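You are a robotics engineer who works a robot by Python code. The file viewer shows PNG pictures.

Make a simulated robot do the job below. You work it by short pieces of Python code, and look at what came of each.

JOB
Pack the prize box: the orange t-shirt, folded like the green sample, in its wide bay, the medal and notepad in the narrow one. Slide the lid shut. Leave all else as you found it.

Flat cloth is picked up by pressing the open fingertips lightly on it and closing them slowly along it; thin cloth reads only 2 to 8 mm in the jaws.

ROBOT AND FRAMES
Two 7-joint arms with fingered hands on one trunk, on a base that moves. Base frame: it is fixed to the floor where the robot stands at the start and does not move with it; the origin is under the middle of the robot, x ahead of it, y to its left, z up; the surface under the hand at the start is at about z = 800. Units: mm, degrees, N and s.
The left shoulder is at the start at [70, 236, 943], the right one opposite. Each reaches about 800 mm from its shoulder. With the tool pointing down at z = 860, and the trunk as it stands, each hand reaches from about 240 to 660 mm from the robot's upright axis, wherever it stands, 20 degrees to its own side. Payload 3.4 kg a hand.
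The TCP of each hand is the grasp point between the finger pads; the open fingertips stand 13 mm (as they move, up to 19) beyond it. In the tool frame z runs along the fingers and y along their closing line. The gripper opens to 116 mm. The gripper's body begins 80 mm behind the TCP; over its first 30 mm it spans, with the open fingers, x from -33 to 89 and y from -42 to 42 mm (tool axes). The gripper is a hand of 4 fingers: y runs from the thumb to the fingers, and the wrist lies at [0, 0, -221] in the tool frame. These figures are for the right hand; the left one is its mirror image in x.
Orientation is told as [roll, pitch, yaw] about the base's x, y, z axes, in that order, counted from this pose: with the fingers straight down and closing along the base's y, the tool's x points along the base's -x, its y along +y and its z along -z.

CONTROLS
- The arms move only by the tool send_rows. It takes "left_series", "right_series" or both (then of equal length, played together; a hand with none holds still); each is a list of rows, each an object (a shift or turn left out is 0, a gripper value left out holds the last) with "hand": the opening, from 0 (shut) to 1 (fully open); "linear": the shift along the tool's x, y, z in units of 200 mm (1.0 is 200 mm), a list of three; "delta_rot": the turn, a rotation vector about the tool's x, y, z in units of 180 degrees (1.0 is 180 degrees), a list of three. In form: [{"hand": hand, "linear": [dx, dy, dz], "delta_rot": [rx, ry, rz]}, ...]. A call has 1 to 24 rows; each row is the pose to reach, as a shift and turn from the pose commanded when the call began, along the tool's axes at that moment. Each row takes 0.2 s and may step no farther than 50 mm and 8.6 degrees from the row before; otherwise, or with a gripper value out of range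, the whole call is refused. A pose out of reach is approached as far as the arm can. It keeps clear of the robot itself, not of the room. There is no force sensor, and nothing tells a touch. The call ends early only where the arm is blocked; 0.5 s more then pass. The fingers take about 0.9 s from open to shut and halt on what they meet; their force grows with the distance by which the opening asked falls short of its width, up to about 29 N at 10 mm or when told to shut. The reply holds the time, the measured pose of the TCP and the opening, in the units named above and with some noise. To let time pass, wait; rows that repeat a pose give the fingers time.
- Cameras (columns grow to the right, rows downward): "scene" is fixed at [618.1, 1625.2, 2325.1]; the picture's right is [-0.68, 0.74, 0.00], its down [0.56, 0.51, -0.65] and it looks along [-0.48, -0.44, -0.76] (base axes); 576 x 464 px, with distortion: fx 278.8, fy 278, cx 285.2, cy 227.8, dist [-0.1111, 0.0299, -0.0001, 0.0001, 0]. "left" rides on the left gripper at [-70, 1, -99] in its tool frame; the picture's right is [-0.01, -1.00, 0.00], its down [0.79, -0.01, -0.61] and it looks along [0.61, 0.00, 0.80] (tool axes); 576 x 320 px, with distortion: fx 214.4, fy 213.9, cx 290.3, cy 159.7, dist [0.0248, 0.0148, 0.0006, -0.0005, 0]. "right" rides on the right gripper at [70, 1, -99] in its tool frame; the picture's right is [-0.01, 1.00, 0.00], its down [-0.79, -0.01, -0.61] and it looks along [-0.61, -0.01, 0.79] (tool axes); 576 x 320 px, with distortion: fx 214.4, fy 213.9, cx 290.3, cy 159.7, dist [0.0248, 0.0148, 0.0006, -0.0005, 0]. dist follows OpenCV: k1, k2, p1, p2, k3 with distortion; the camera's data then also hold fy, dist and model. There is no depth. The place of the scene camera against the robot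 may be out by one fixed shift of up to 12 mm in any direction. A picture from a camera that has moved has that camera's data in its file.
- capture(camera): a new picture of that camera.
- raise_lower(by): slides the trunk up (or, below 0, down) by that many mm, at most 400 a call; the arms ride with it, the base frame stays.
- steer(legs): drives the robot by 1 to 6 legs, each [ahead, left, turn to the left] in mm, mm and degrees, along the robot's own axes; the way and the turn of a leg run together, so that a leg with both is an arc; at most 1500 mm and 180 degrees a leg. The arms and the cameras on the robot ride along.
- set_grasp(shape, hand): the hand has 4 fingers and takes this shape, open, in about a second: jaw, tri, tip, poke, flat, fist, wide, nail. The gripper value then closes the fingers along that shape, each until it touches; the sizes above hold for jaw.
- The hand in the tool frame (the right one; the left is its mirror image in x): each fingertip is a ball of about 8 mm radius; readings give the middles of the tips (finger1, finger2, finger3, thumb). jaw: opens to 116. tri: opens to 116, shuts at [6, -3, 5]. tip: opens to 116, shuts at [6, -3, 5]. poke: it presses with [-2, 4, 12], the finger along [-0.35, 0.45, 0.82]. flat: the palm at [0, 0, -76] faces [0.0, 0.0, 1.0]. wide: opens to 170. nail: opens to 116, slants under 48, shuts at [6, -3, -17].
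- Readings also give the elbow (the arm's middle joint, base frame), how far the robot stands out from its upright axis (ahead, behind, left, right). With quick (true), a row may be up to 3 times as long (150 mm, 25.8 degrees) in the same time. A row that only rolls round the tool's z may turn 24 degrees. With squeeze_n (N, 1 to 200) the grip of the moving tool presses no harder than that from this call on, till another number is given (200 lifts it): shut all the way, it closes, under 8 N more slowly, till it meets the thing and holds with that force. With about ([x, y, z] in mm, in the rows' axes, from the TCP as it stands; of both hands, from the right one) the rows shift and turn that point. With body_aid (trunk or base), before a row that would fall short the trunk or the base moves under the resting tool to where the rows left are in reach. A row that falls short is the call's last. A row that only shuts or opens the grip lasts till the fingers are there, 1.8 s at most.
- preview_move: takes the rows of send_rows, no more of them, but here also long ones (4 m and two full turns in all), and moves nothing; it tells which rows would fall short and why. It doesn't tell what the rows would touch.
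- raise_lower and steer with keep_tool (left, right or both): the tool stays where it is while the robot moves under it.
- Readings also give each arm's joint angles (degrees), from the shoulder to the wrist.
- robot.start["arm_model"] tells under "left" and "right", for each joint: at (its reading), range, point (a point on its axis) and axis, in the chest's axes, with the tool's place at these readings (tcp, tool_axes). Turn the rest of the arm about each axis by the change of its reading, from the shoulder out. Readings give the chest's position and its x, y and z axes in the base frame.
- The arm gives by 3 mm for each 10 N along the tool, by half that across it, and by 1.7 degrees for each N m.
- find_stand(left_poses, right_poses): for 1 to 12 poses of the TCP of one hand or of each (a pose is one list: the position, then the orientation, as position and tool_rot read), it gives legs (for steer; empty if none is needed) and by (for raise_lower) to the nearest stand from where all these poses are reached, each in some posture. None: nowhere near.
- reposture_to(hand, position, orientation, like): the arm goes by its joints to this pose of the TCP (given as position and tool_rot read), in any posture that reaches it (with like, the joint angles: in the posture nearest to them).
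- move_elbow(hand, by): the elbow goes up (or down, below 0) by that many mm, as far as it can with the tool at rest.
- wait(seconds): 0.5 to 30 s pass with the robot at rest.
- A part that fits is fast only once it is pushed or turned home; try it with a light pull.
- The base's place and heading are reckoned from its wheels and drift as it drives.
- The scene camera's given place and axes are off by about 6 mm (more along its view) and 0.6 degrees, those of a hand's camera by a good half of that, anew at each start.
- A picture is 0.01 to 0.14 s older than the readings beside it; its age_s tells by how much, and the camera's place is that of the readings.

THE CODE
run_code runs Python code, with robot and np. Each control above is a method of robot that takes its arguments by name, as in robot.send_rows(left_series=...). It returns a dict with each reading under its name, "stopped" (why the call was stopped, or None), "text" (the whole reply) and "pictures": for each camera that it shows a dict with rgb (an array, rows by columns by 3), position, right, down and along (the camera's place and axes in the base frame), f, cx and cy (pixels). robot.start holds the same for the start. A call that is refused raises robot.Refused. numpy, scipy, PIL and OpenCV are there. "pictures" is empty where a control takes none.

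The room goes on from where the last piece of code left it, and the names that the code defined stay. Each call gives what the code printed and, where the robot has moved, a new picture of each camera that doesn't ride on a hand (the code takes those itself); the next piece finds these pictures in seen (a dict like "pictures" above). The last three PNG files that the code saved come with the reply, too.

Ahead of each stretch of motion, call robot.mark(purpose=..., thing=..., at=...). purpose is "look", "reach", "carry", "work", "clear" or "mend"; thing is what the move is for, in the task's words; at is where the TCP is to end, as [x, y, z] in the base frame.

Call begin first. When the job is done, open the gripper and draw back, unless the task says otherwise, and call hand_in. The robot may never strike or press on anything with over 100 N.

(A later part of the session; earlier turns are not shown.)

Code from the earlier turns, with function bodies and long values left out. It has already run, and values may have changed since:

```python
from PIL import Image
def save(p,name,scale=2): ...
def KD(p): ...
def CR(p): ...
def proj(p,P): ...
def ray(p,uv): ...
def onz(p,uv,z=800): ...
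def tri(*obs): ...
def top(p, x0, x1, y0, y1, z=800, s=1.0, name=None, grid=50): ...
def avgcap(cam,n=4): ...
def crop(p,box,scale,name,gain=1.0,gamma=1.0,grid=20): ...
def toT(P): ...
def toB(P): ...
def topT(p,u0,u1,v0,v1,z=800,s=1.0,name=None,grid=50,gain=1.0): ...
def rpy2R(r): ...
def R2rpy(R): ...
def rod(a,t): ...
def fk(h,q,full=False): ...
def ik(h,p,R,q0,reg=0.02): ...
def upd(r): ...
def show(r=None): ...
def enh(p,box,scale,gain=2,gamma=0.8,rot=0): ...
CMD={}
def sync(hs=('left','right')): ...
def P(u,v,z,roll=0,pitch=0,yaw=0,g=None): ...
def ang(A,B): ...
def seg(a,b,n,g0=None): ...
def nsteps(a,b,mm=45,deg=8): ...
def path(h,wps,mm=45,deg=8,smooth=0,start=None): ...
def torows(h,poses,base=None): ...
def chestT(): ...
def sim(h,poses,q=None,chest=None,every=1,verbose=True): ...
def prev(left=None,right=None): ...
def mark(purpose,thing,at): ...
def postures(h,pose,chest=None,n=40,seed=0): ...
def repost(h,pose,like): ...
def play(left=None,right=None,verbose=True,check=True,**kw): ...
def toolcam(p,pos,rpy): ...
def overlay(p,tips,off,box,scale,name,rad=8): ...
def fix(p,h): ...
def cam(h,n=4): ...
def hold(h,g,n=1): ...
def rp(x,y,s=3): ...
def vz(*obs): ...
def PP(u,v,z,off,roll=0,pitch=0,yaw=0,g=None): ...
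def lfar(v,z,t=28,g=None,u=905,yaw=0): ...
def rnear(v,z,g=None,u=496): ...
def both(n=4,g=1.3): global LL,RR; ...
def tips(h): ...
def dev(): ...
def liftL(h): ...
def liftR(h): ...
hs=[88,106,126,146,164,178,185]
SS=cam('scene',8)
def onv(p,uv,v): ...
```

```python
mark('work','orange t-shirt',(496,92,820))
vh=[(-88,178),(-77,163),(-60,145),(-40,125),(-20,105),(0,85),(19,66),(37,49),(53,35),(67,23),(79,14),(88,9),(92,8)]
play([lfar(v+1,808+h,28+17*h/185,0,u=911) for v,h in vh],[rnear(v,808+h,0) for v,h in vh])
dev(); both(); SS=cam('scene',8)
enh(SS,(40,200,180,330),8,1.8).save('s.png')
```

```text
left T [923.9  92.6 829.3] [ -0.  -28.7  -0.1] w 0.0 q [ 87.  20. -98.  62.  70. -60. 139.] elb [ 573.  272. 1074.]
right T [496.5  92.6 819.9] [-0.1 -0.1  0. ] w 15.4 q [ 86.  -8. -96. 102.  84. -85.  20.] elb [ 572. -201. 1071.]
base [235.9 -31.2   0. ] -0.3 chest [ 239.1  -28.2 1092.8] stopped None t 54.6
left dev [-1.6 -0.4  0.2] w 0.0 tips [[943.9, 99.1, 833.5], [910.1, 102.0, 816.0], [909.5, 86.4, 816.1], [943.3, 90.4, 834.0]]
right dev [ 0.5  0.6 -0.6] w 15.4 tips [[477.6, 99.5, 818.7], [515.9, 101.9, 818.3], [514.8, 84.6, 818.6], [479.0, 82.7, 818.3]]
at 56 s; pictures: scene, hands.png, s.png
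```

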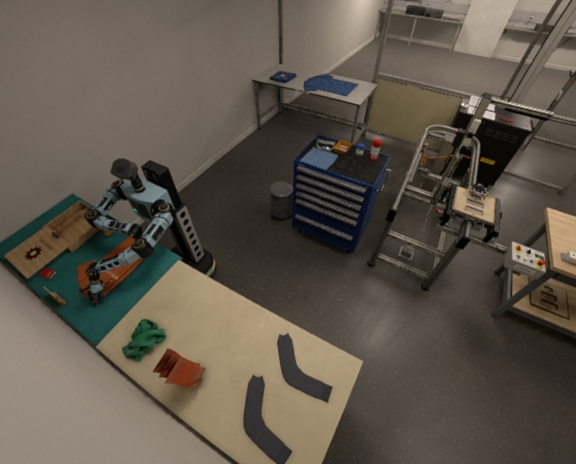

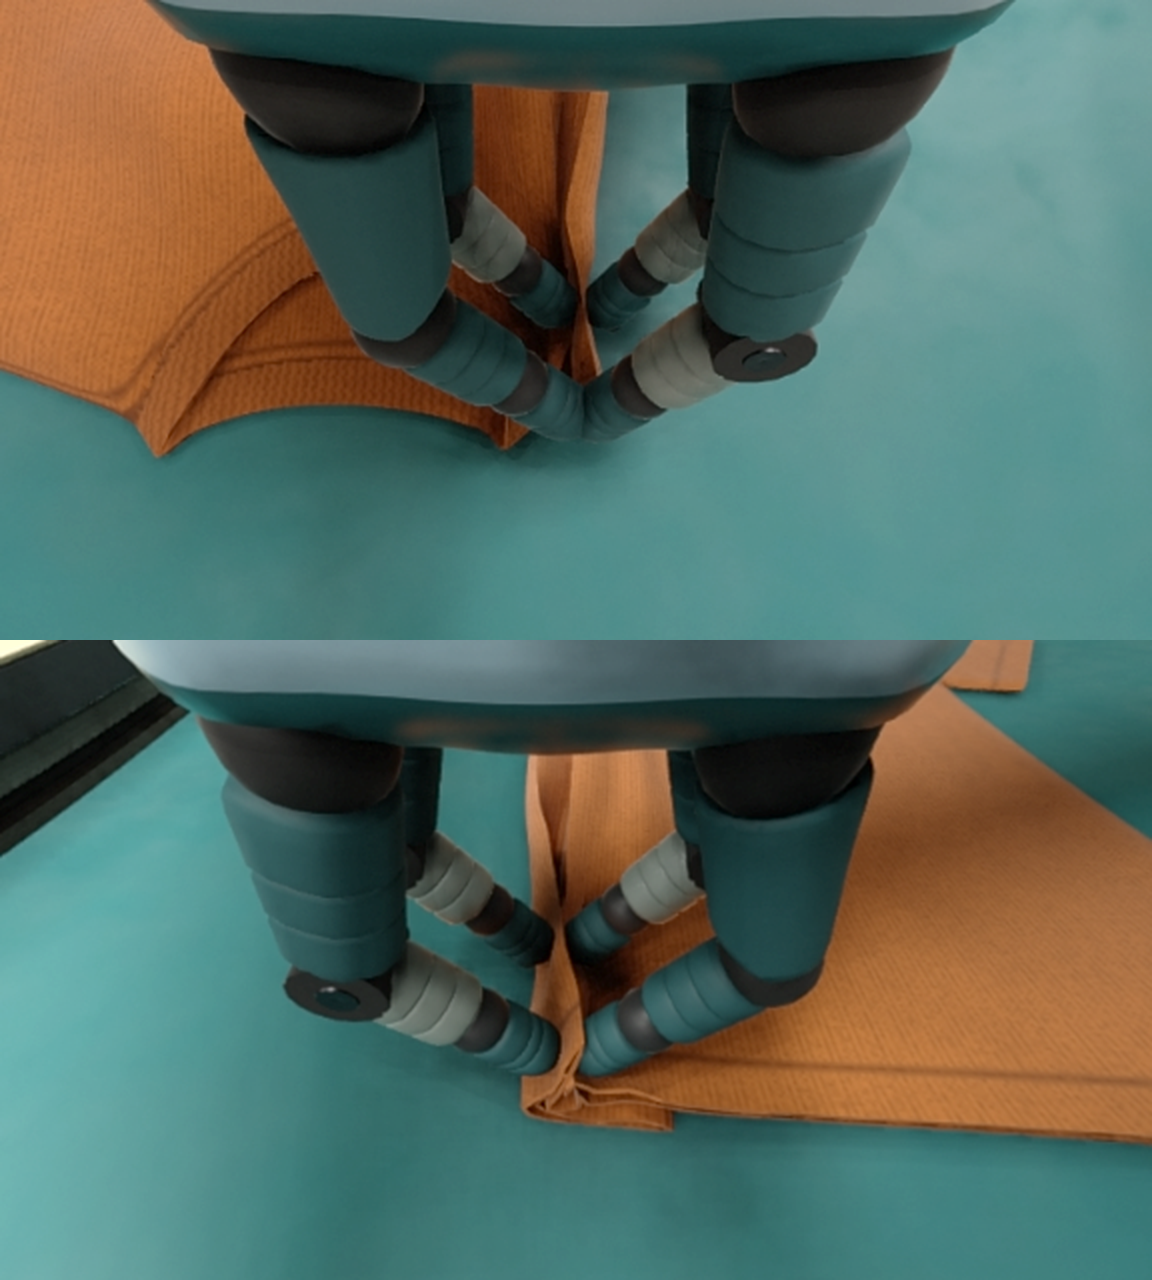

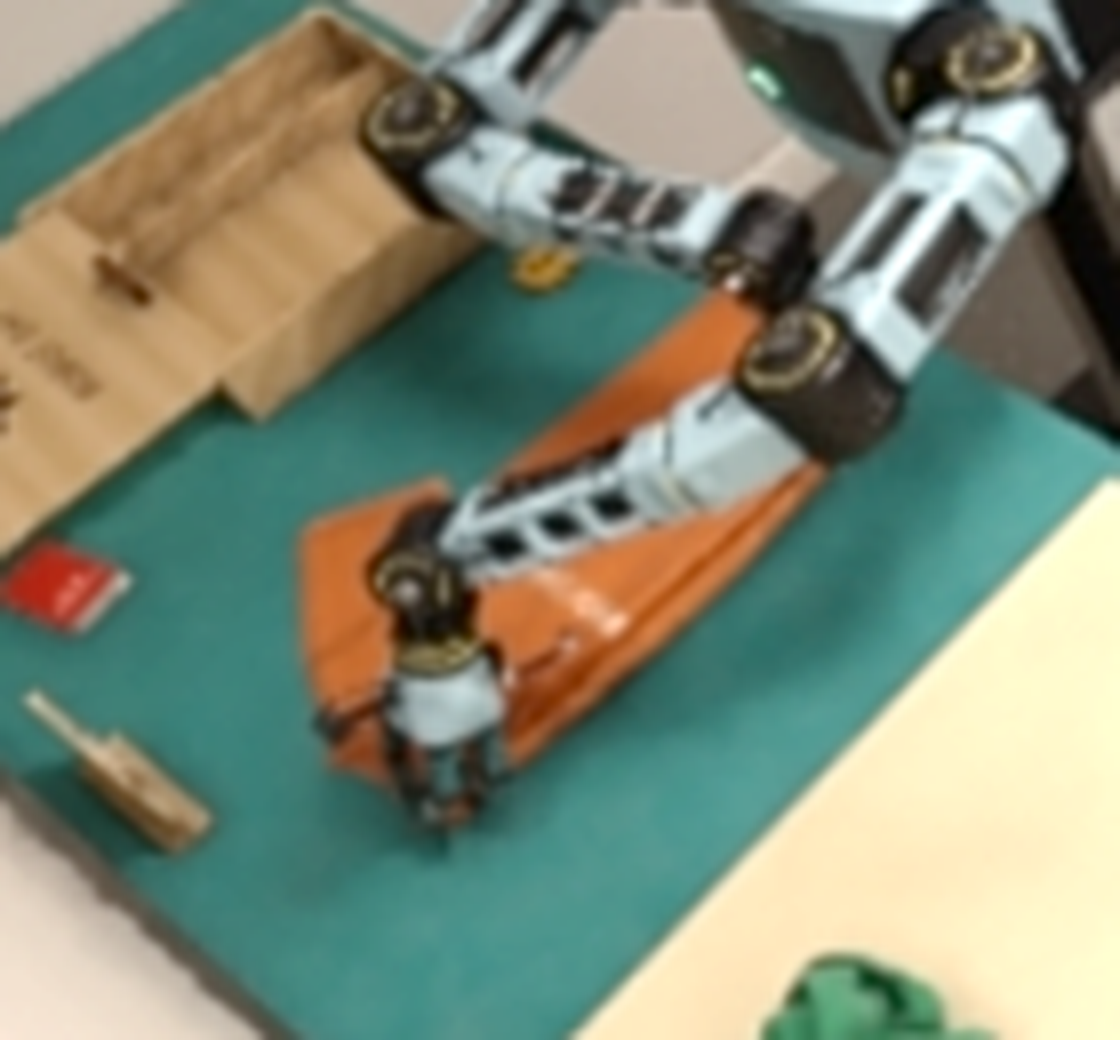

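```python
mark('clear','orange t-shirt',(496,138,850))
seq=[(97,8,0.09),(103,8,0.18),(110,7,0.25),(119,7,0.25),(128,8,0.25),(136,12,0.25),(138,25,0.3),(128,50,0.35)]
pL=[lfar(v+1,808+h,28,g,u=911) for v,h,g in seq]; pR=[rnear(v,807+h,g) for v,h,g in seq]
play(pL,pR)
dev(); both(); SS=cam('scene',8)
enh(SS,(40,200,180,330),8,1.8).save('s.png')
```

```text
left T [924.4 129.1 870.5] [  0.1 -27.9  -0.2] w 40.0 q [ 90.  26. -95.  65.  73. -65. 134.] elb [ 566.  298. 1090.]
right T [496.3 128.5 860.6] [-0.1 -0.1  0. ] w 38.6 q [ 90. -15. -91.  94.  89. -89.  19.] elb [ 563. -169. 1090.]
base [235.9 -31.2   0. ] -0.3 chest [ 239.3  -27.6 1091.9] stopped None t 57.8
left dev [-1.3  0.1 -0.4] w 40.0 tips [[943.1, 157.5, 875.0], [910.1, 157.5, 858.1], [909.6, 101.6, 857.1], [944.4, 101.8, 875.0]]
right dev [ 0.3  0.5 -0.9] w 38.6 tips [[478.1, 157.1, 855.6], [515.4, 155.8, 855.5], [515.1, 100.4, 855.9], [478.1, 100.0, 855.3]]
at 58 s; pictures: scene, hands.png, s.png
```

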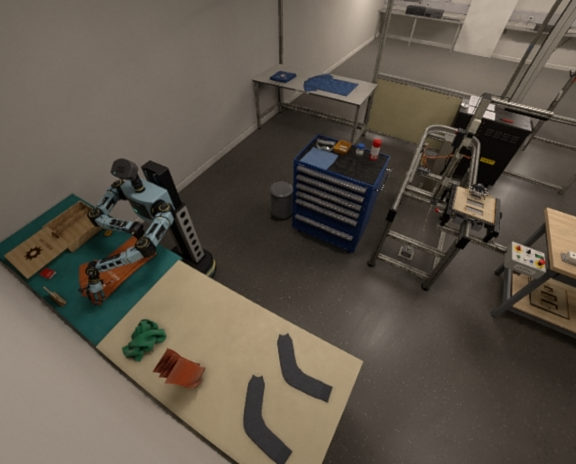

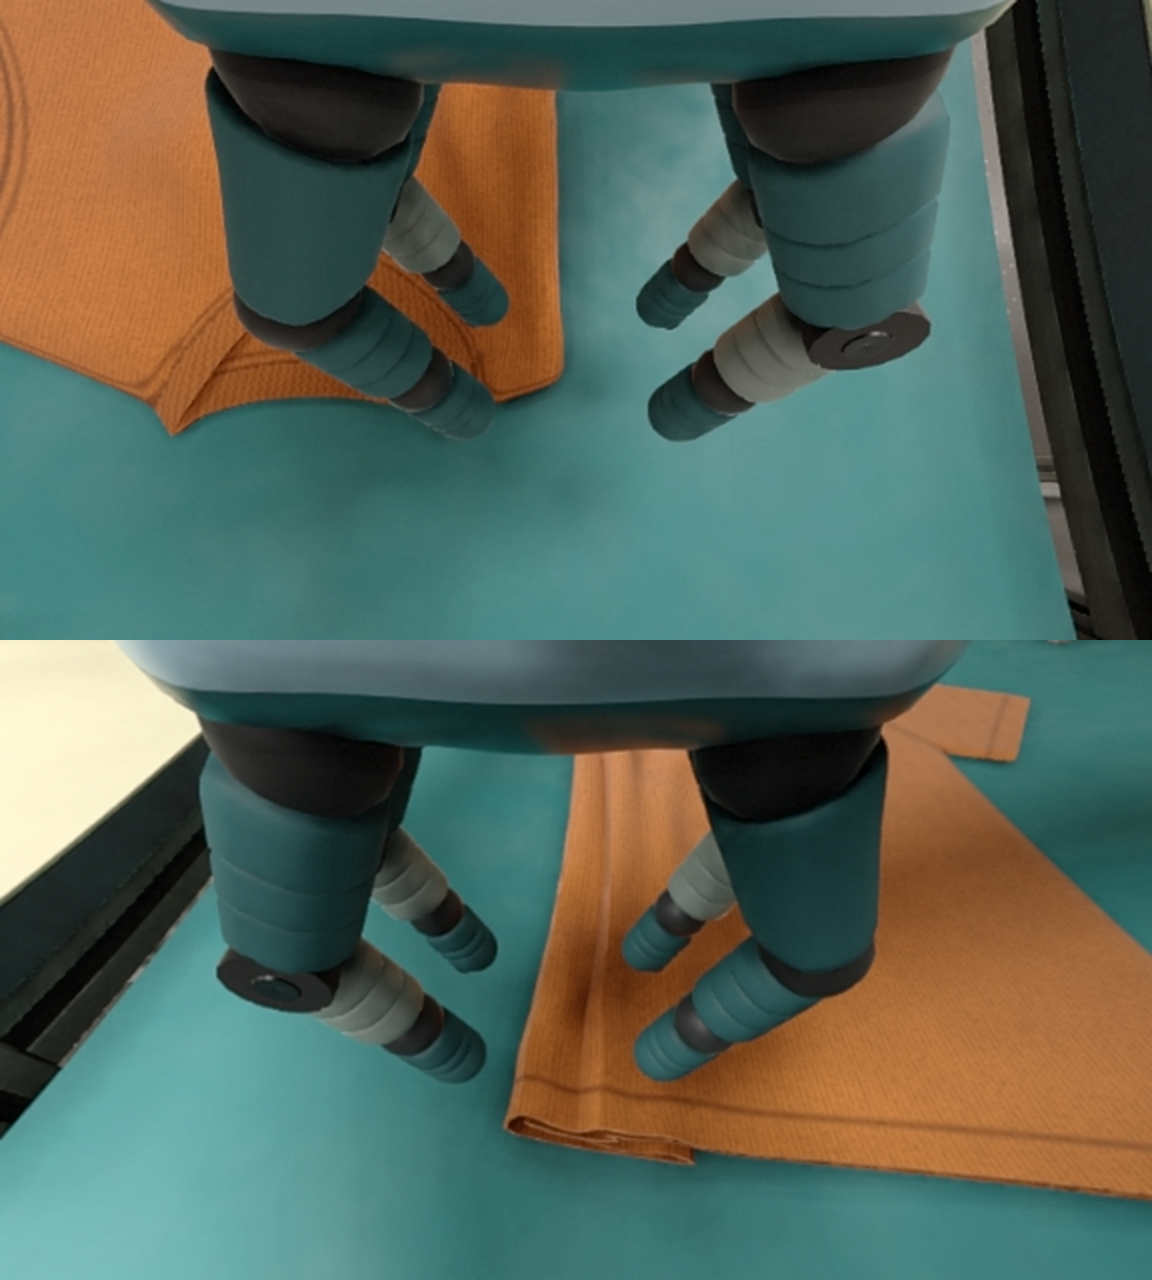

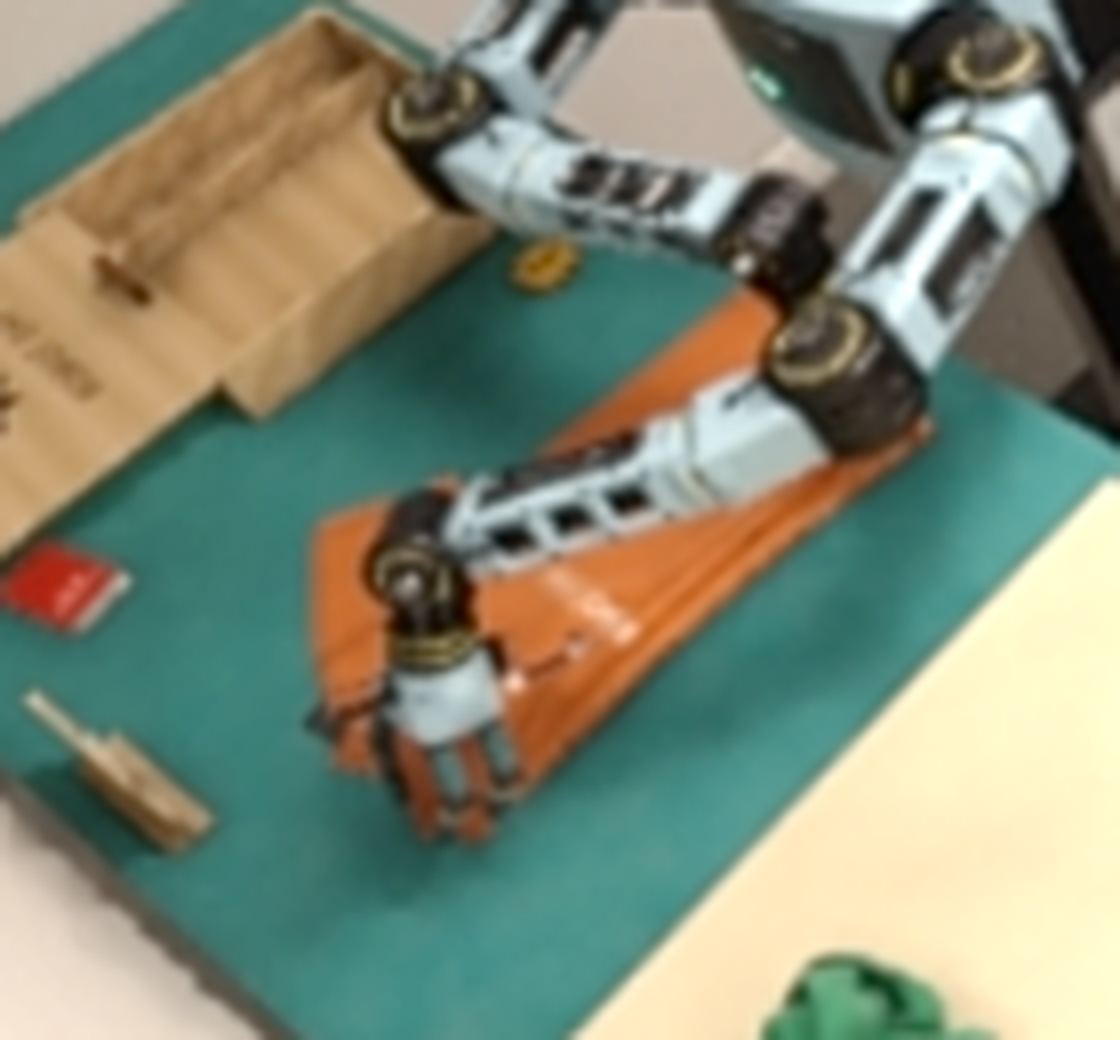

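```python
W=Image.new('RGB',(1500,1200)); W.paste(topT(LL,400,1000,-170,200,z=805,s=2,gain=1.4,grid=20),(0,0)); W.paste(topT(RR,400,1000,-170,200,z=805,s=2,gain=1.4,grid=20),(750,0)); W.save('t.png')
topT(SS,400,1000,-320,200,z=803,s=2,gain=1.8,grid=50,name='s.png')
```

```text
at 58 s; pictures: t.png, s.png
```

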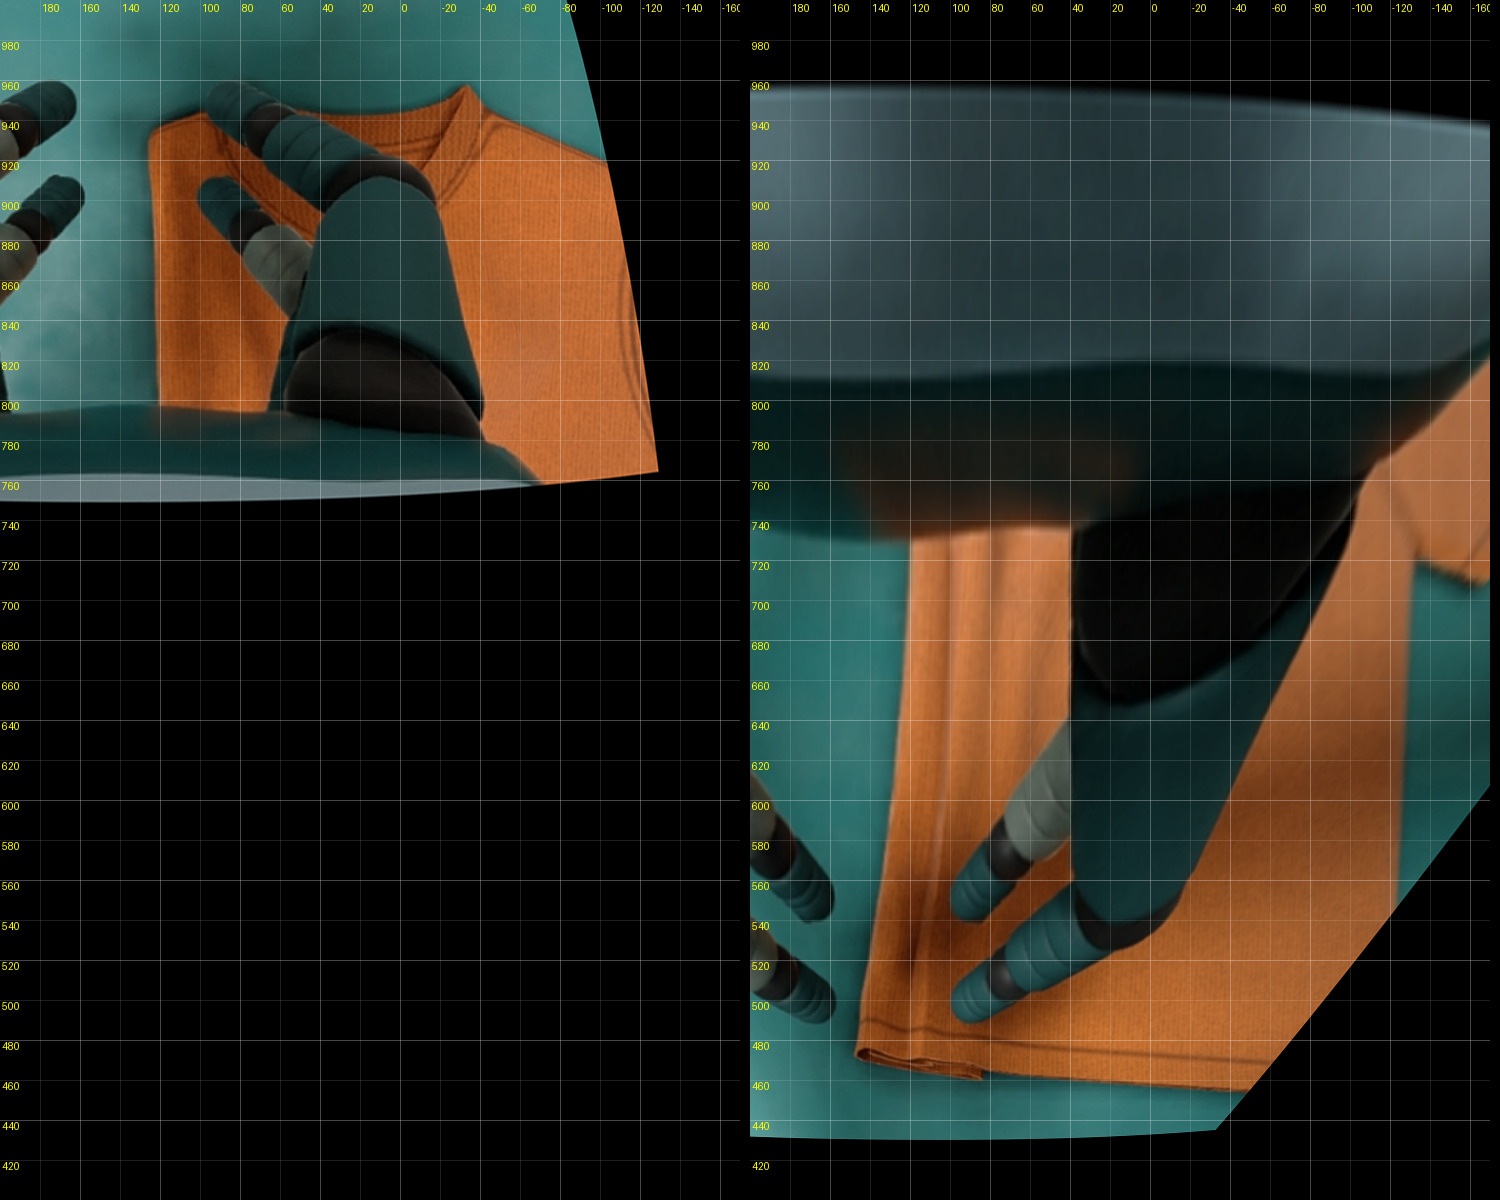

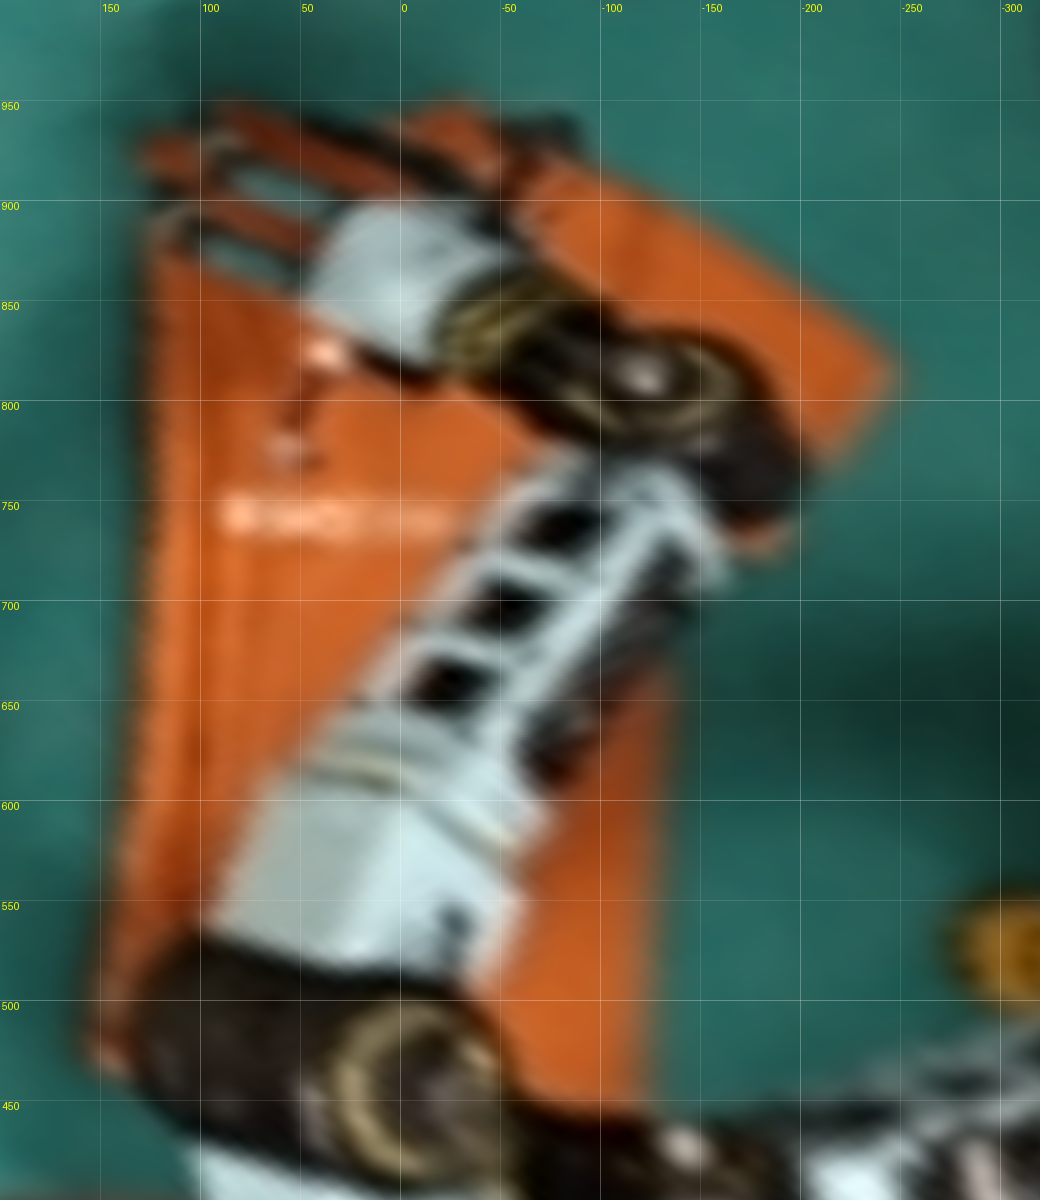

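```python
def rfar(u,v,z,t=28,g=None,yaw=-4): return PP(u,v,z,(19,0,4.5),0,-t,yaw,g)
def lnear(u,v,z,g=None,yaw=-184): return PP(u,v,z,(0,0,4.5),0,0,yaw,g)
def smooth(pp,a0,k=1):
    for _ in range(k):
        ps=[a0[0]]+[o[0] for o in pp]
        pp=[((ps[i]+2*ps[i+1]+ps[i+2])/4,o[1],o[2]) if i<len(pp)-1 else o for i,o in enumerate(pp)]
    return pp
ppR=path('right',[P(540,-20,895,0,-5,0,0.4)+(6,),P(720,-110,900,0,-15,-2,0.4)+(8,),P(880,-78,875,0,-26,-4,0.4)+(7,),rfar(900,-70,832,28,0.4)+(3,)],smooth=2)
ppL=path('left',[P(800,165,900,0,-8,-42,0.4)+(6,),P(600,150,905,0,0,-105,0.4)+(8,),P(500,-10,875,0,0,-161,0.4)+(7,),lnear(487,-47,832,0.4)+(3,)],smooth=2)
qR,_=sim('right',ppR,every=4); qL,_=sim('left',ppL,every=4)
print(max(ang(a[1],b[1]) for a,b in zip([CMD['left']]+ppL,ppL)))
prev(ppL,ppR)
hs=[0,80,170]
fR=[rfar(900,-48+max(h-10,0),808+h,28+14*h/170,0,-4+24*h/170) for h in hs]; fL=[lnear(487,-25+max(h-10,0),808+h,0) for h in hs]
sim('right',fR,q=qR); sim('left',fL,q=qL)
prev(ppL[2::3]+fL,ppR[2::3]+fR)
```

```text
right 0 [503. 103. 867.] [ 90.  -9. -91. 100.  89. -89.  19.] 0.0 0.0 elb [ 572. -193. 1093.]
right 4 [534.   6. 889.] [ 93.  12. -89. 119.  90. -91.  17.] 0.0 0.0 elb [ 579. -293. 1107.]
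right 8 [608. -54. 897.] [ 94.  26. -89. 119.  86. -91.   4.] 0.0 0.0 elb [ 564. -358. 1112.]
right 12 [698. -98. 899.] [ 95.  32. -91. 110.  81. -88. -10.] 0.0 0.0 elb [ 552. -386. 1112.]
right 16 [789. -96. 889.] [ 93.  26. -93.  92.  74. -81. -19.] 0.0 0.0 elb [ 565. -358. 1106.]
right 20 [876. -79. 873.] [ 91.  13. -95.  68.  69. -73. -27.] 0.0 0.0 elb [ 579. -301. 1093.]
right 23 [915. -71. 845.] [ 87.   5. -96.  51.  68. -66. -34.] 0.0 0.0 elb [ 581. -260. 1075.]
left 0 [905. 135. 876.] [ 91.  29. -94.  69.  77. -67. 126.] 0.0 0.0 elb [ 561.  314. 1092.]
left 4 [821. 159. 895.] [ 93.  40. -91.  81.  90. -80.  96.] 0.0 0.0 elb [ 536.  359. 1104.]
left 8 [725. 159. 902.] [ 95.  50. -91. 102.  94. -87.  77.] 0.0 0.0 elb [ 505.  398. 1108.]
left 12 [626. 151. 904.] [ 96.  57. -90. 124.  96. -91.  60.] 0.0 0.0 elb [ 479.  422. 1110.]
left 16 [557.  81. 892.] [ 95.  46. -90. 134.  95. -90.  49.] 0.0 0.0 elb [ 518.  384. 1110.]
left 20 [504.  -6. 872.] [ 93.  24. -92. 132.  92. -88.  37.] 0.0 0.0 elb [ 569.  292. 1104.]
left 23 [487. -47. 836.] [ 90.  13. -97. 126.  86. -85.  19.] 0.0 0.0 elb [ 580.  242. 1088.]
8.000000000000012
left hand would fall short: row 24 (row 24: the arm would meet the robot's body; short by 12.0 mm and 223.0 degrees; the last pose is in reach with the trunk moved by 200.0 mm; with body_aid the robot looks for a place from which the rows are in reach)
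left fingertips at the last pose, as now bent (base frame): [[469.0, 32.0, 832.0], [507.0, 37.0, 832.0], [498.0, 93.0, 832.0], [461.0, 87.0, 832.0]]
right fingertips at the last pose, as now bent (base frame): [[889.0, 161.0, 832.0], [922.0, 166.0, 850.0], [931.0, 110.0, 850.0], [898.0, 105.0, 832.0]]
right 0 [915. -49. 821.] [ 84.  -1. -97.  44.  68. -64. -34.] 0.0 0.0 elb [ 578. -233. 1062.]
right 1 [913.  24. 902.] [ 91.  -5. -94.  46.  68. -64. -39.] 0.0 0.0 elb [ 576. -211. 1095.]
right 2 [910. 116. 994.] [ 98. -21. -88.  28.  72. -59. -56.] 0.0 0.0 elb [ 550. -142. 1125.]
left 0 [487. -25. 812.] [  88.   18. -101.  129.   81.  -82.   19.] 0.0 0.0 elb [ 576.  263. 1078.]
left 1 [487.  45. 892.] [ 96.  36. -89. 142.  96. -89.  12.] 0.0 0.0 elb [ 544.  344. 1116.]
left 2 [487. 135. 982.] [ 104.   58.  -73.  143.  119. -101.   -5.] 9.0 1.9 elb [ 469.  425. 1140.]
left hand would fall short: row 8, 11 (row 8: joint 4 at its end (1 is at the shoulder); short by 41.0 mm and 253.0 degrees; the last pose is in reach with the trunk moved by -200.0 mm; with body_aid the robot looks for a place from which the rows are in reach)
left fingertips at the last pose, as now bent (base frame): [[429.0, 209.0, 978.0], [467.0, 215.0, 978.0], [458.0, 270.0, 978.0], [420.0, 264.0, 978.0]]
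right fingertips at the last pose, as now bent (base frame): [[837.0, 334.0, 978.0], [861.0, 349.0, 1003.0], [891.0, 302.0, 1003.0], [868.0, 287.0, 978.0]]
at 58 s; pictures: scene
```

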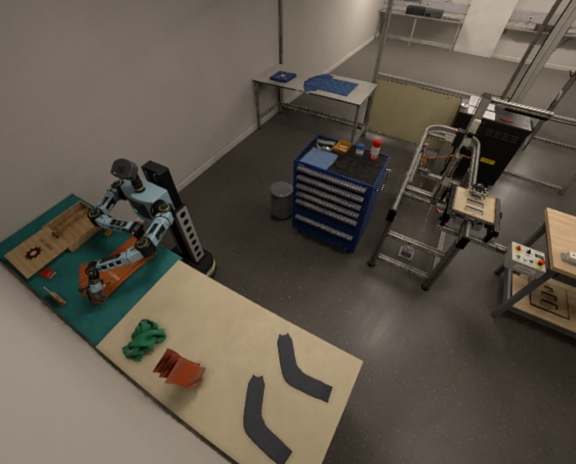

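```python
def rnear(v,z,g=None,u=496,yaw=0): return PP(u,v,z,(0,0,4.5),0,0,yaw,g)
ppR=path('right',[P(496,-25,865,0,0,-3,0.4)+(5,),rnear(-47,830,0.4,496,-4)+(2,)],smooth=1)
ppL=path('left',[lfar(-48,862,34,0.4,903,-4)+(5,),lfar(-70,830,35,0.4,900,-4)+(2,)],smooth=1)
qR,_=sim('right',ppR,every=4); qL,_=sim('left',ppL,every=4)
hs=[0,40,80,120,170,80,8]
fL=[lfar(-70,807.5,35,0.4,900,-4)]+[lfar(-48+max(h-10,0),808+h,35,0,900,-4) for h in hs]+[lfar(-85,818,35,0.25,900,-4)]
fR=[rnear(-47,807.5,0.4,496,-4)]+[rnear(-25+max(h-10,0),808+h,0,496,-4) for h in hs]+[rnear(-70,818,0.25,496,-4)]
sim('right',fR,q=qR); sim('left',fL,q=qL)
prev(ppL+fL,ppR+fR)
```

```text
right 0 [496.  97. 862.] [ 90.  -8. -91. 102.  89. -89.  21.] 0.0 0.0 elb [ 573. -197. 1090.]
right 4 [496. -20. 861.] [ 90.  16. -92. 127.  89. -89.  24.] 0.0 0.0 elb [ 577. -314. 1090.]
right 6 [496. -47. 834.] [ 88.  22. -96. 131.  84. -86.  23.] 0.0 0.0 elb [ 570. -342. 1079.]
left 0 [924.  93. 872.] [ 90.  21. -95.  63.  71. -64. 137.] 0.0 0.0 elb [ 573.  278. 1089.]
left 4 [916. -43. 872.] [ 89.   1. -97.  52.  66. -63. 145.] 0.0 0.0 elb [ 581.  183. 1084.]
left 6 [913. -71. 845.] [ 86.  -5. -98.  46.  63. -60. 147.] 0.0 0.0 elb [ 576.  155. 1069.]
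right 0 [496. -47. 812.] [ 86.  22. -99. 131.  80. -84.  23.] 0.0 0.0 elb [ 569. -341. 1068.]
right 1 [496. -25. 812.] [ 85.  17. -99. 127.  81. -85.  24.] 0.0 0.0 elb [ 575. -318. 1066.]
right 2 [496.   5. 852.] [ 88.  11. -92. 122.  87. -88.  25.] 0.0 0.0 elb [ 580. -288. 1083.]
right 3 [496.  45. 892.] [ 92.   2. -87. 114.  93. -92.  26.] 0.0 0.0 elb [ 581. -247. 1101.]
right 4 [496.  85. 932.] [ 95.  -6. -82. 104.  97. -96.  24.] 0.0 0.0 elb [ 574. -208. 1121.]
right 5 [496. 135. 982.] [ 101.  -17.  -77.   88.  100. -100.   21.] 0.0 0.0 elb [ 554. -159. 1146.]
right 6 [496.  45. 892.] [ 92.   2. -87. 114.  93. -92.  26.] 0.0 0.0 elb [ 581. -248. 1102.]
right 7 [496. -25. 820.] [ 87.  17. -98. 127.  82. -85.  25.] 0.0 0.0 elb [ 575. -318. 1072.]
right 8 [496. -70. 822.] [ 87.  27. -99. 135.  81. -85.  22.] 0.0 0.0 elb [ 561. -366. 1076.]
left 0 [913. -71. 822.] [ 84.  -6. -99.  44.  62. -57. 148.] 0.0 0.0 elb [ 574.  150. 1058.]
left 1 [913. -49. 823.] [  84.   -1. -100.   51.   62.  -58.  149.] 0.0 0.0 elb [ 579.  176. 1061.]
left 2 [913. -19. 863.] [ 89.   7. -98.  60.  64. -61. 149.] 0.0 0.0 elb [ 582.  213. 1083.]
left 3 [913.  21. 903.] [ 93.  15. -96.  68.  66. -64. 146.] 0.0 0.0 elb [ 578.  252. 1102.]
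left 4 [913.  61. 943.] [ 96.  22. -94.  73.  69. -67. 142.] 0.0 0.0 elb [ 570.  285. 1119.]
left 5 [913. 111. 993.] [101.  29. -91.  75.  74. -70. 135.] 0.0 0.0 elb [ 556.  316. 1137.]
left 6 [913.  21. 903.] [ 93.  15. -96.  68.  66. -64. 146.] 0.0 0.0 elb [ 578.  252. 1101.]
left 7 [913. -49. 831.] [ 85.  -0. -99.  51.  62. -59. 149.] 0.0 0.0 elb [ 579.  178. 1064.]
left 8 [913. -86. 833.] [ 84. -10. -98.  39.  63. -58. 146.] 0.0 0.0 elb [ 570.  133. 1061.]
every row is in reach
left fingertips at the last pose, as now bent (base frame): [[922.0, 150.0, 839.0], [891.0, 145.0, 817.0], [900.0, 89.0, 817.0], [930.0, 94.0, 839.0]]
right fingertips at the last pose, as now bent (base frame): [[476.0, 67.0, 817.0], [514.0, 73.0, 817.0], [522.0, 18.0, 817.0], [486.0, 12.0, 817.0]]
at 58 s; pictures: scene
```

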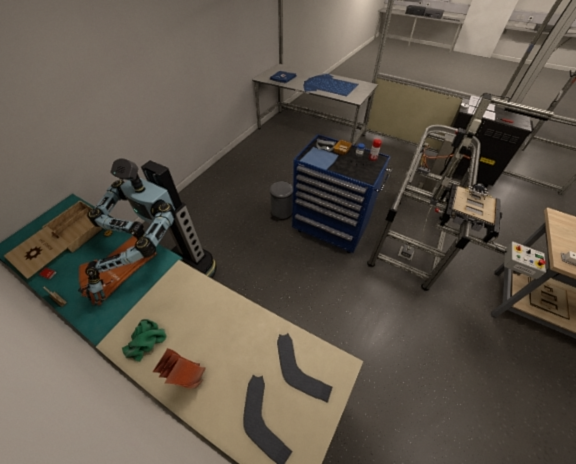

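```python
mark('reach','orange t-shirt',(494,-47,812))
play(ppL,ppR); both()
W=Image.new('RGB',(1500,1200)); W.paste(topT(LL,740,1000,-210,160,z=803,s=4,gain=1.4,grid=20).resize((1110,780)),(0,0)); W.paste(topT(RR,420,560,-210,160,z=803,s=4,gain=1.4,grid=20).resize((1110,420)),(0,780)); W.save('t.png')
```

```text
left T [911.7 -72.2 844.5] [  0.1 -34.7  -4. ] w 45.4 q [ 87.  -5. -99.  47.  64. -60. 148.] elb [ 575.  156. 1072.]
right T [496.3 -47.6 833.9] [-0.1  0.1 -3.8] w 44.2 q [ 87.  22. -95. 132.  84. -87.  24.] elb [ 569. -342. 1075.]
base [235.9 -31.2   0. ] -0.3 chest [ 239.2  -29.4 1090.8] stopped None t 60.5
at 60 s; pictures: scene, hands.png, t.png
```

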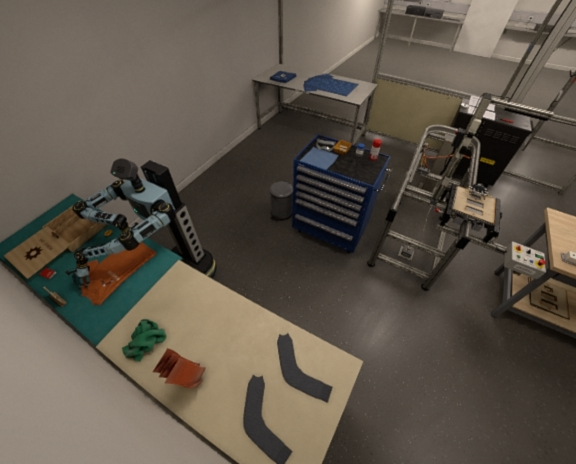

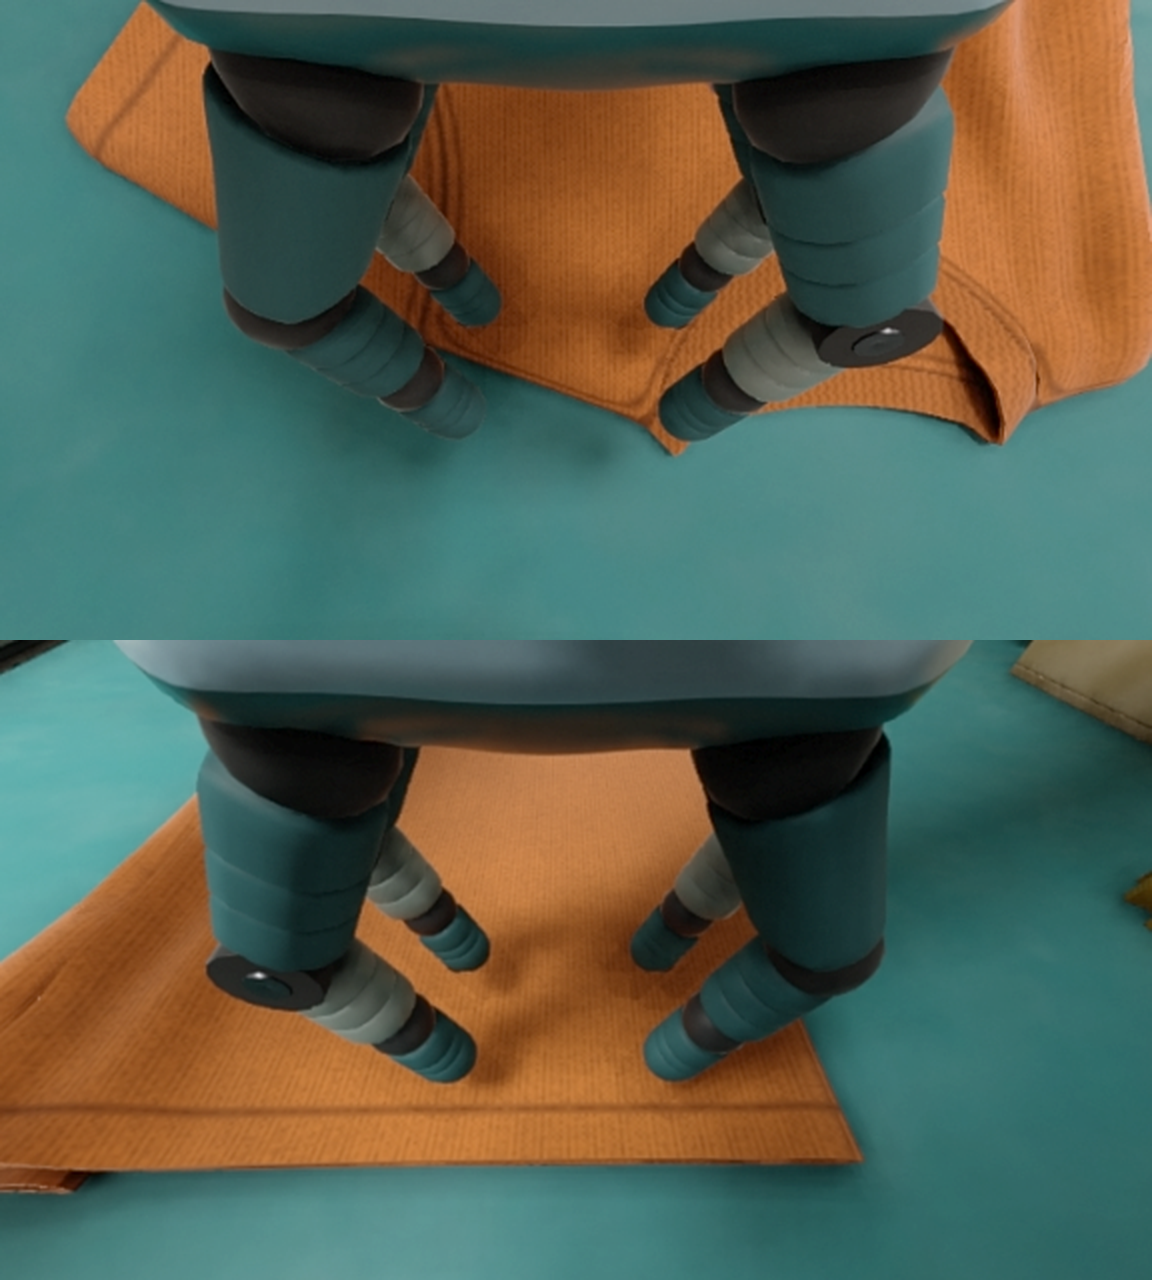

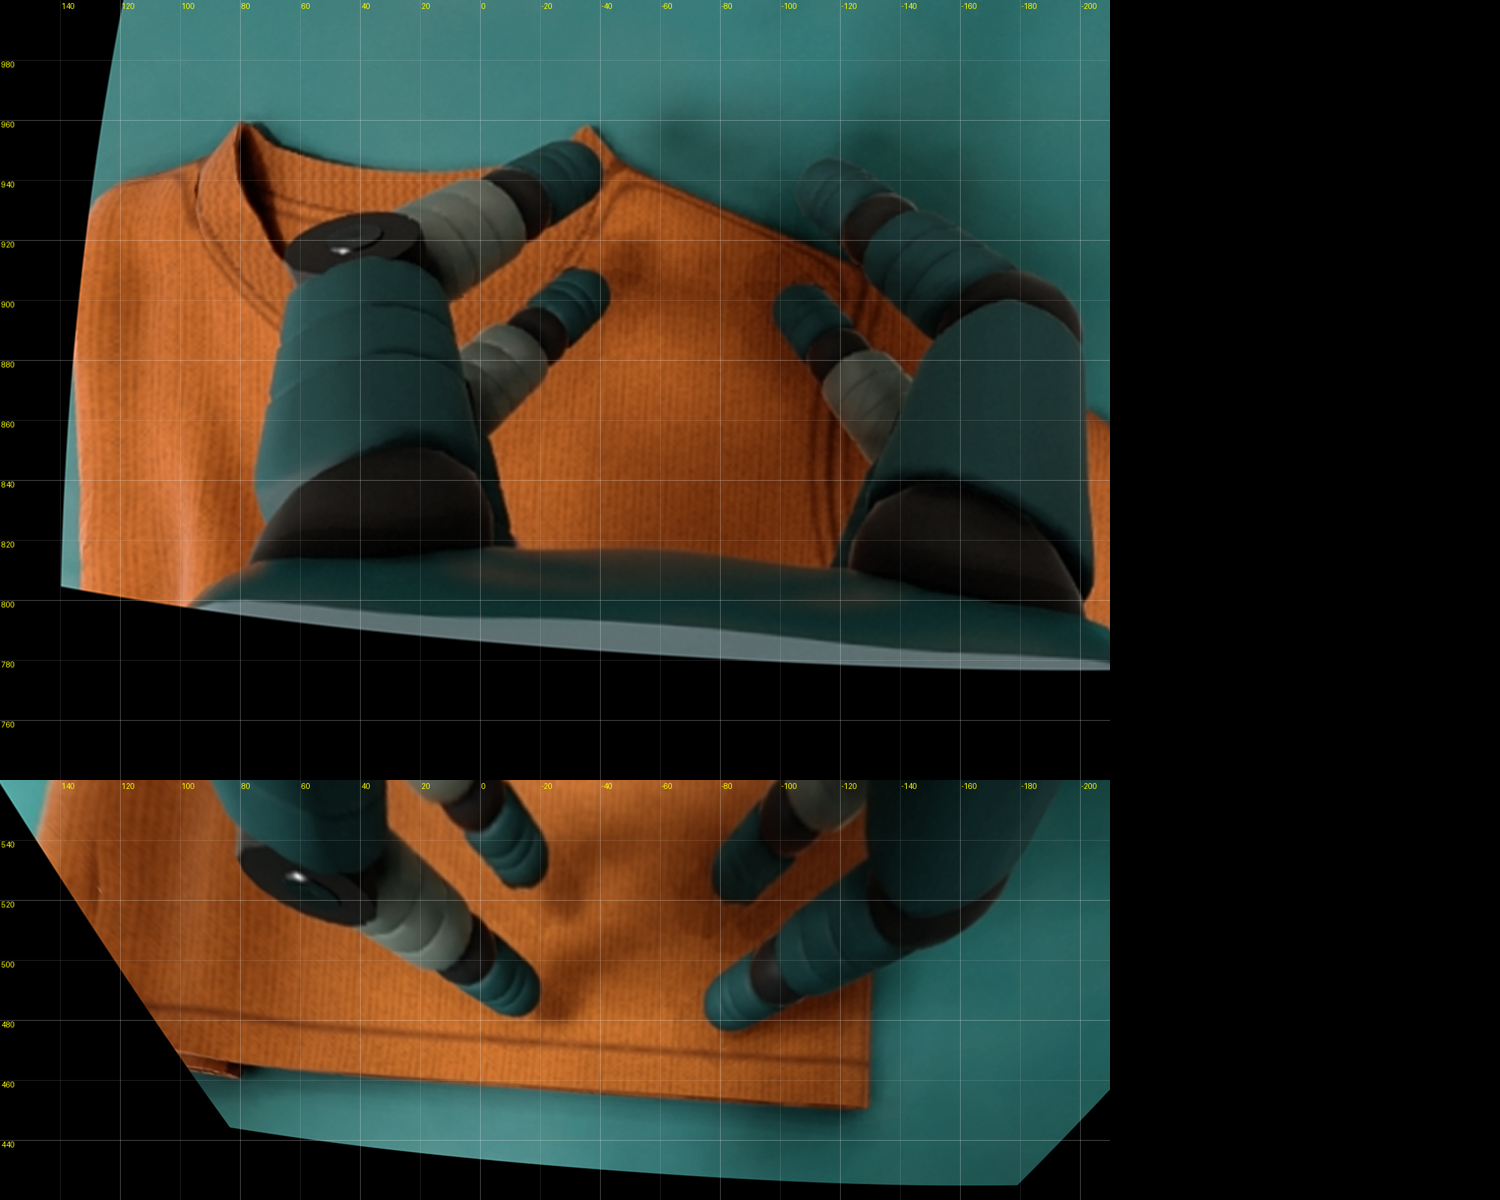

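```python
zs=(820,813,809.5,807.5)
play([lfar(-70,z,35,0.4,903,-4) for z in zs],[rnear(-45,z,0.4,495,-4) for z in zs]); dev()
mark('work','orange t-shirt',(496,-23,812))
gs=np.linspace(0.4,0,9)[1:]
play([lfar(-70+(0.4-g)*56,807.8,35,g,903+(0.4-g)*4,-4) for g in gs]+[lfar(-47.6,807.8,35,0,904.6,-4)],[rnear(-45+(0.4-g)*56,807.8,g,495+(0.4-g)*4,-4) for g in gs]+[rnear(-22.6,807.8,0,496.6,-4)])
dev(); both()
```

```text
left T [914.1 -71.6 823.9] [  0.1 -34.7  -4. ] w 45.6 q [  84.   -6. -100.   44.   63.  -58.  147.] elb [ 573.  149. 1061.]
right T [495.3 -44.8 814.6] [ 0.  -0.1 -3.8] w 46.8 q [ 85.  21. -99. 130.  80. -85.  24.] elb [ 569. -338. 1068.]
base [235.9 -31.2   0. ] -0.3 chest [ 238.   -29.4 1093.2] stopped None t 62.0
left dev [-1.9 -0.7  1.8] w 45.6 tips [[934.7, -42.0, 831.6], [903.5, -40.0, 809.4], [897.9, -101.5, 809.5], [930.5, -104.0, 830.8]]
right dev [0.3 0.2 2.6] w 46.8 tips [[478.5, -12.3, 810.9], [516.7, -15.2, 810.3], [512.4, -77.2, 809.3], [475.2, -74.8, 811.2]]
left T [915.4 -49.6 824. ] [  0.1 -34.6  -4. ] w 0.0 q [ 84.  -1. -99.  49.  62. -58. 148.] elb [ 577.  173. 1063.]
right T [497.1 -22.7 813.1] [-0.1 -0.1 -3.8] w 12.9 q [ 85.  16. -98. 126.  80. -85.  24.] elb [ 574. -314. 1065.]
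base [235.9 -31.2   0. ] -0.3 chest [ 238.   -29.5 1093.7] stopped None t 64.5
left dev [-2.1 -1.1  1.6] w 0.0 tips [[934.8, -45.6, 829.1], [902.7, -35.0, 809.7], [900.9, -62.8, 810.4], [934.4, -58.7, 829.7]]
right dev [ 0.5 -0.1  0.8] w 12.9 tips [[478.3, -19.7, 814.4], [516.3, -15.3, 811.5], [515.2, -32.0, 812.2], [478.4, -30.1, 810.4]]
at 65 s; pictures: scene, hands.png
```

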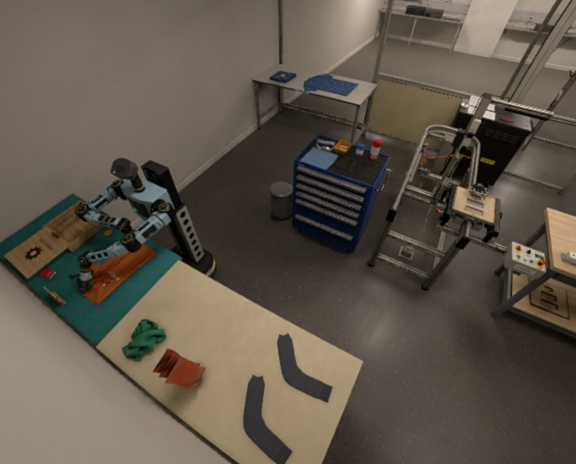

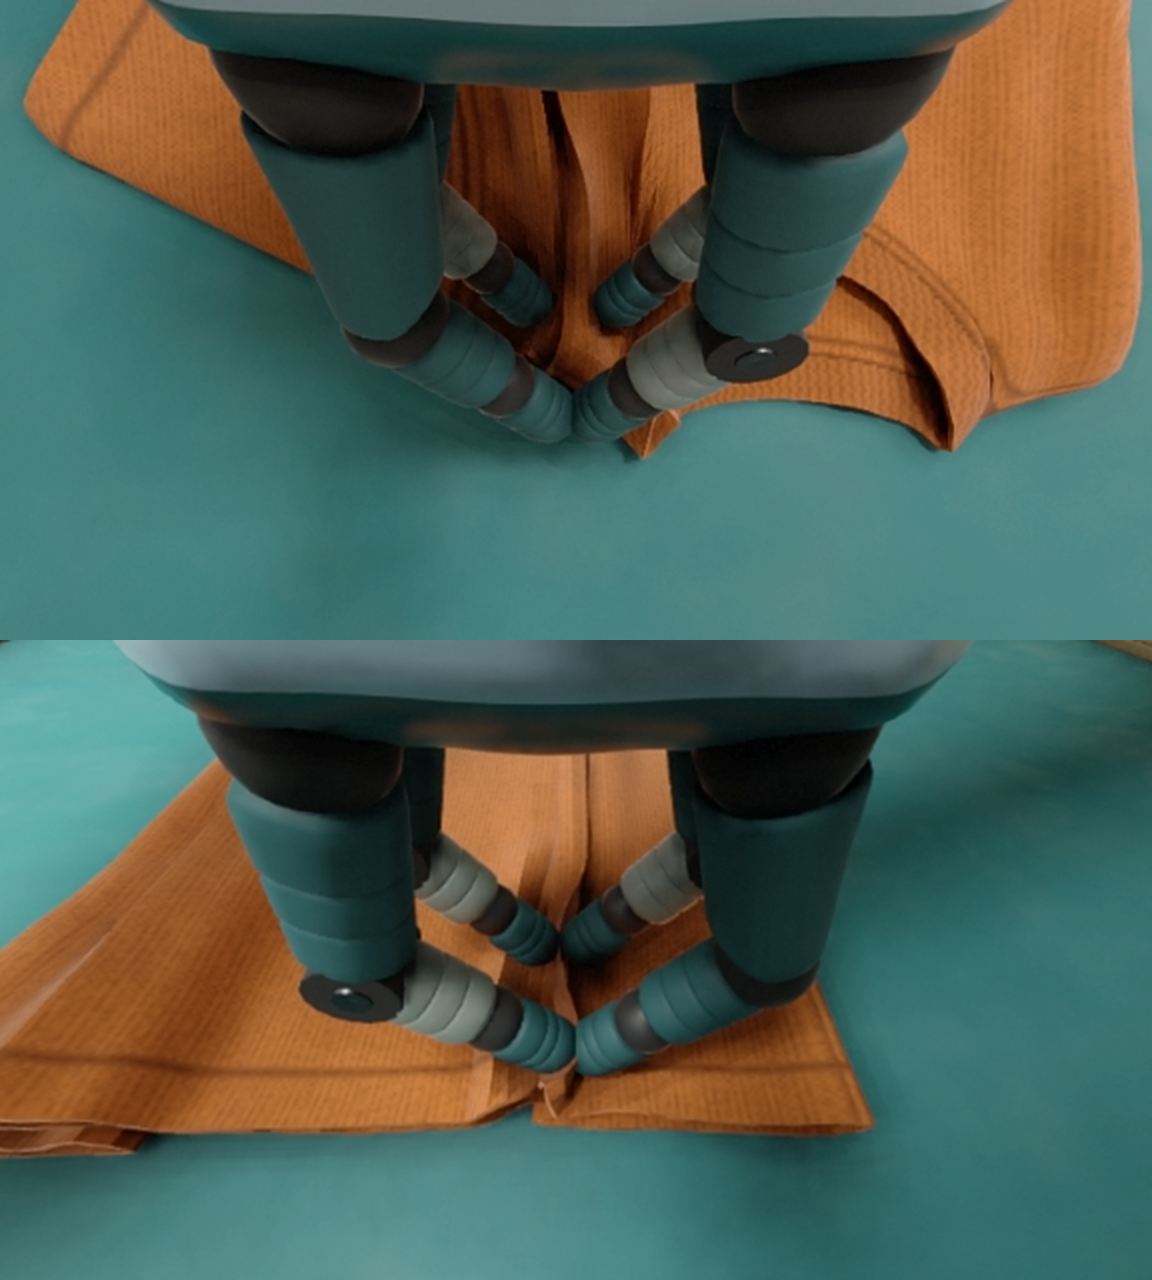

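```python
def l2(x,h,g=0,du=0): return lfar(-47.6+x,808+h,35,g,904.6+0.07*x+du,-4)
def r2(x,h,g=0): return rnear(-22.6+x,808+h,g,496.6+0.07*x,-4)
xh=[(0,4),(2,12),(11,22),(20,30)]
play([l2(*a) for a in xh],[r2(*a) for a in xh]); dev(); both()
enh(RR,(150,20,430,200),5,1.6,0.8,180).save('t.png')
```

```text
left T [917.5 -29.  852.1] [  0.1 -34.7  -4. ] w 0.0 q [ 87.   4. -98.  56.  63. -61. 148.] elb [ 581.  198. 1077.]
right T [498.3  -2.  842.2] [-0.2  0.1 -3.8] w 12.6 q [ 87.  12. -94. 123.  85. -88.  25.] elb [ 578. -294. 1077.]
base [235.9 -31.2   0. ] -0.3 chest [ 239.2  -28.9 1093.6] stopped None t 65.9
left dev [-1.5 -0.5 -0.5] w 0.0 tips [[937.9, -25.5, 856.6], [903.5, -19.4, 839.7], [902.7, -36.3, 838.9], [935.4, -32.9, 859.8]]
right dev [ 0.3  0.6 -0.3] w 12.6 tips [[479.6, 1.1, 843.5], [517.6, 5.4, 840.5], [517.1, -9.6, 841.3], [479.7, -9.4, 839.6]]
at 66 s; pictures: scene, hands.png, t.png
```

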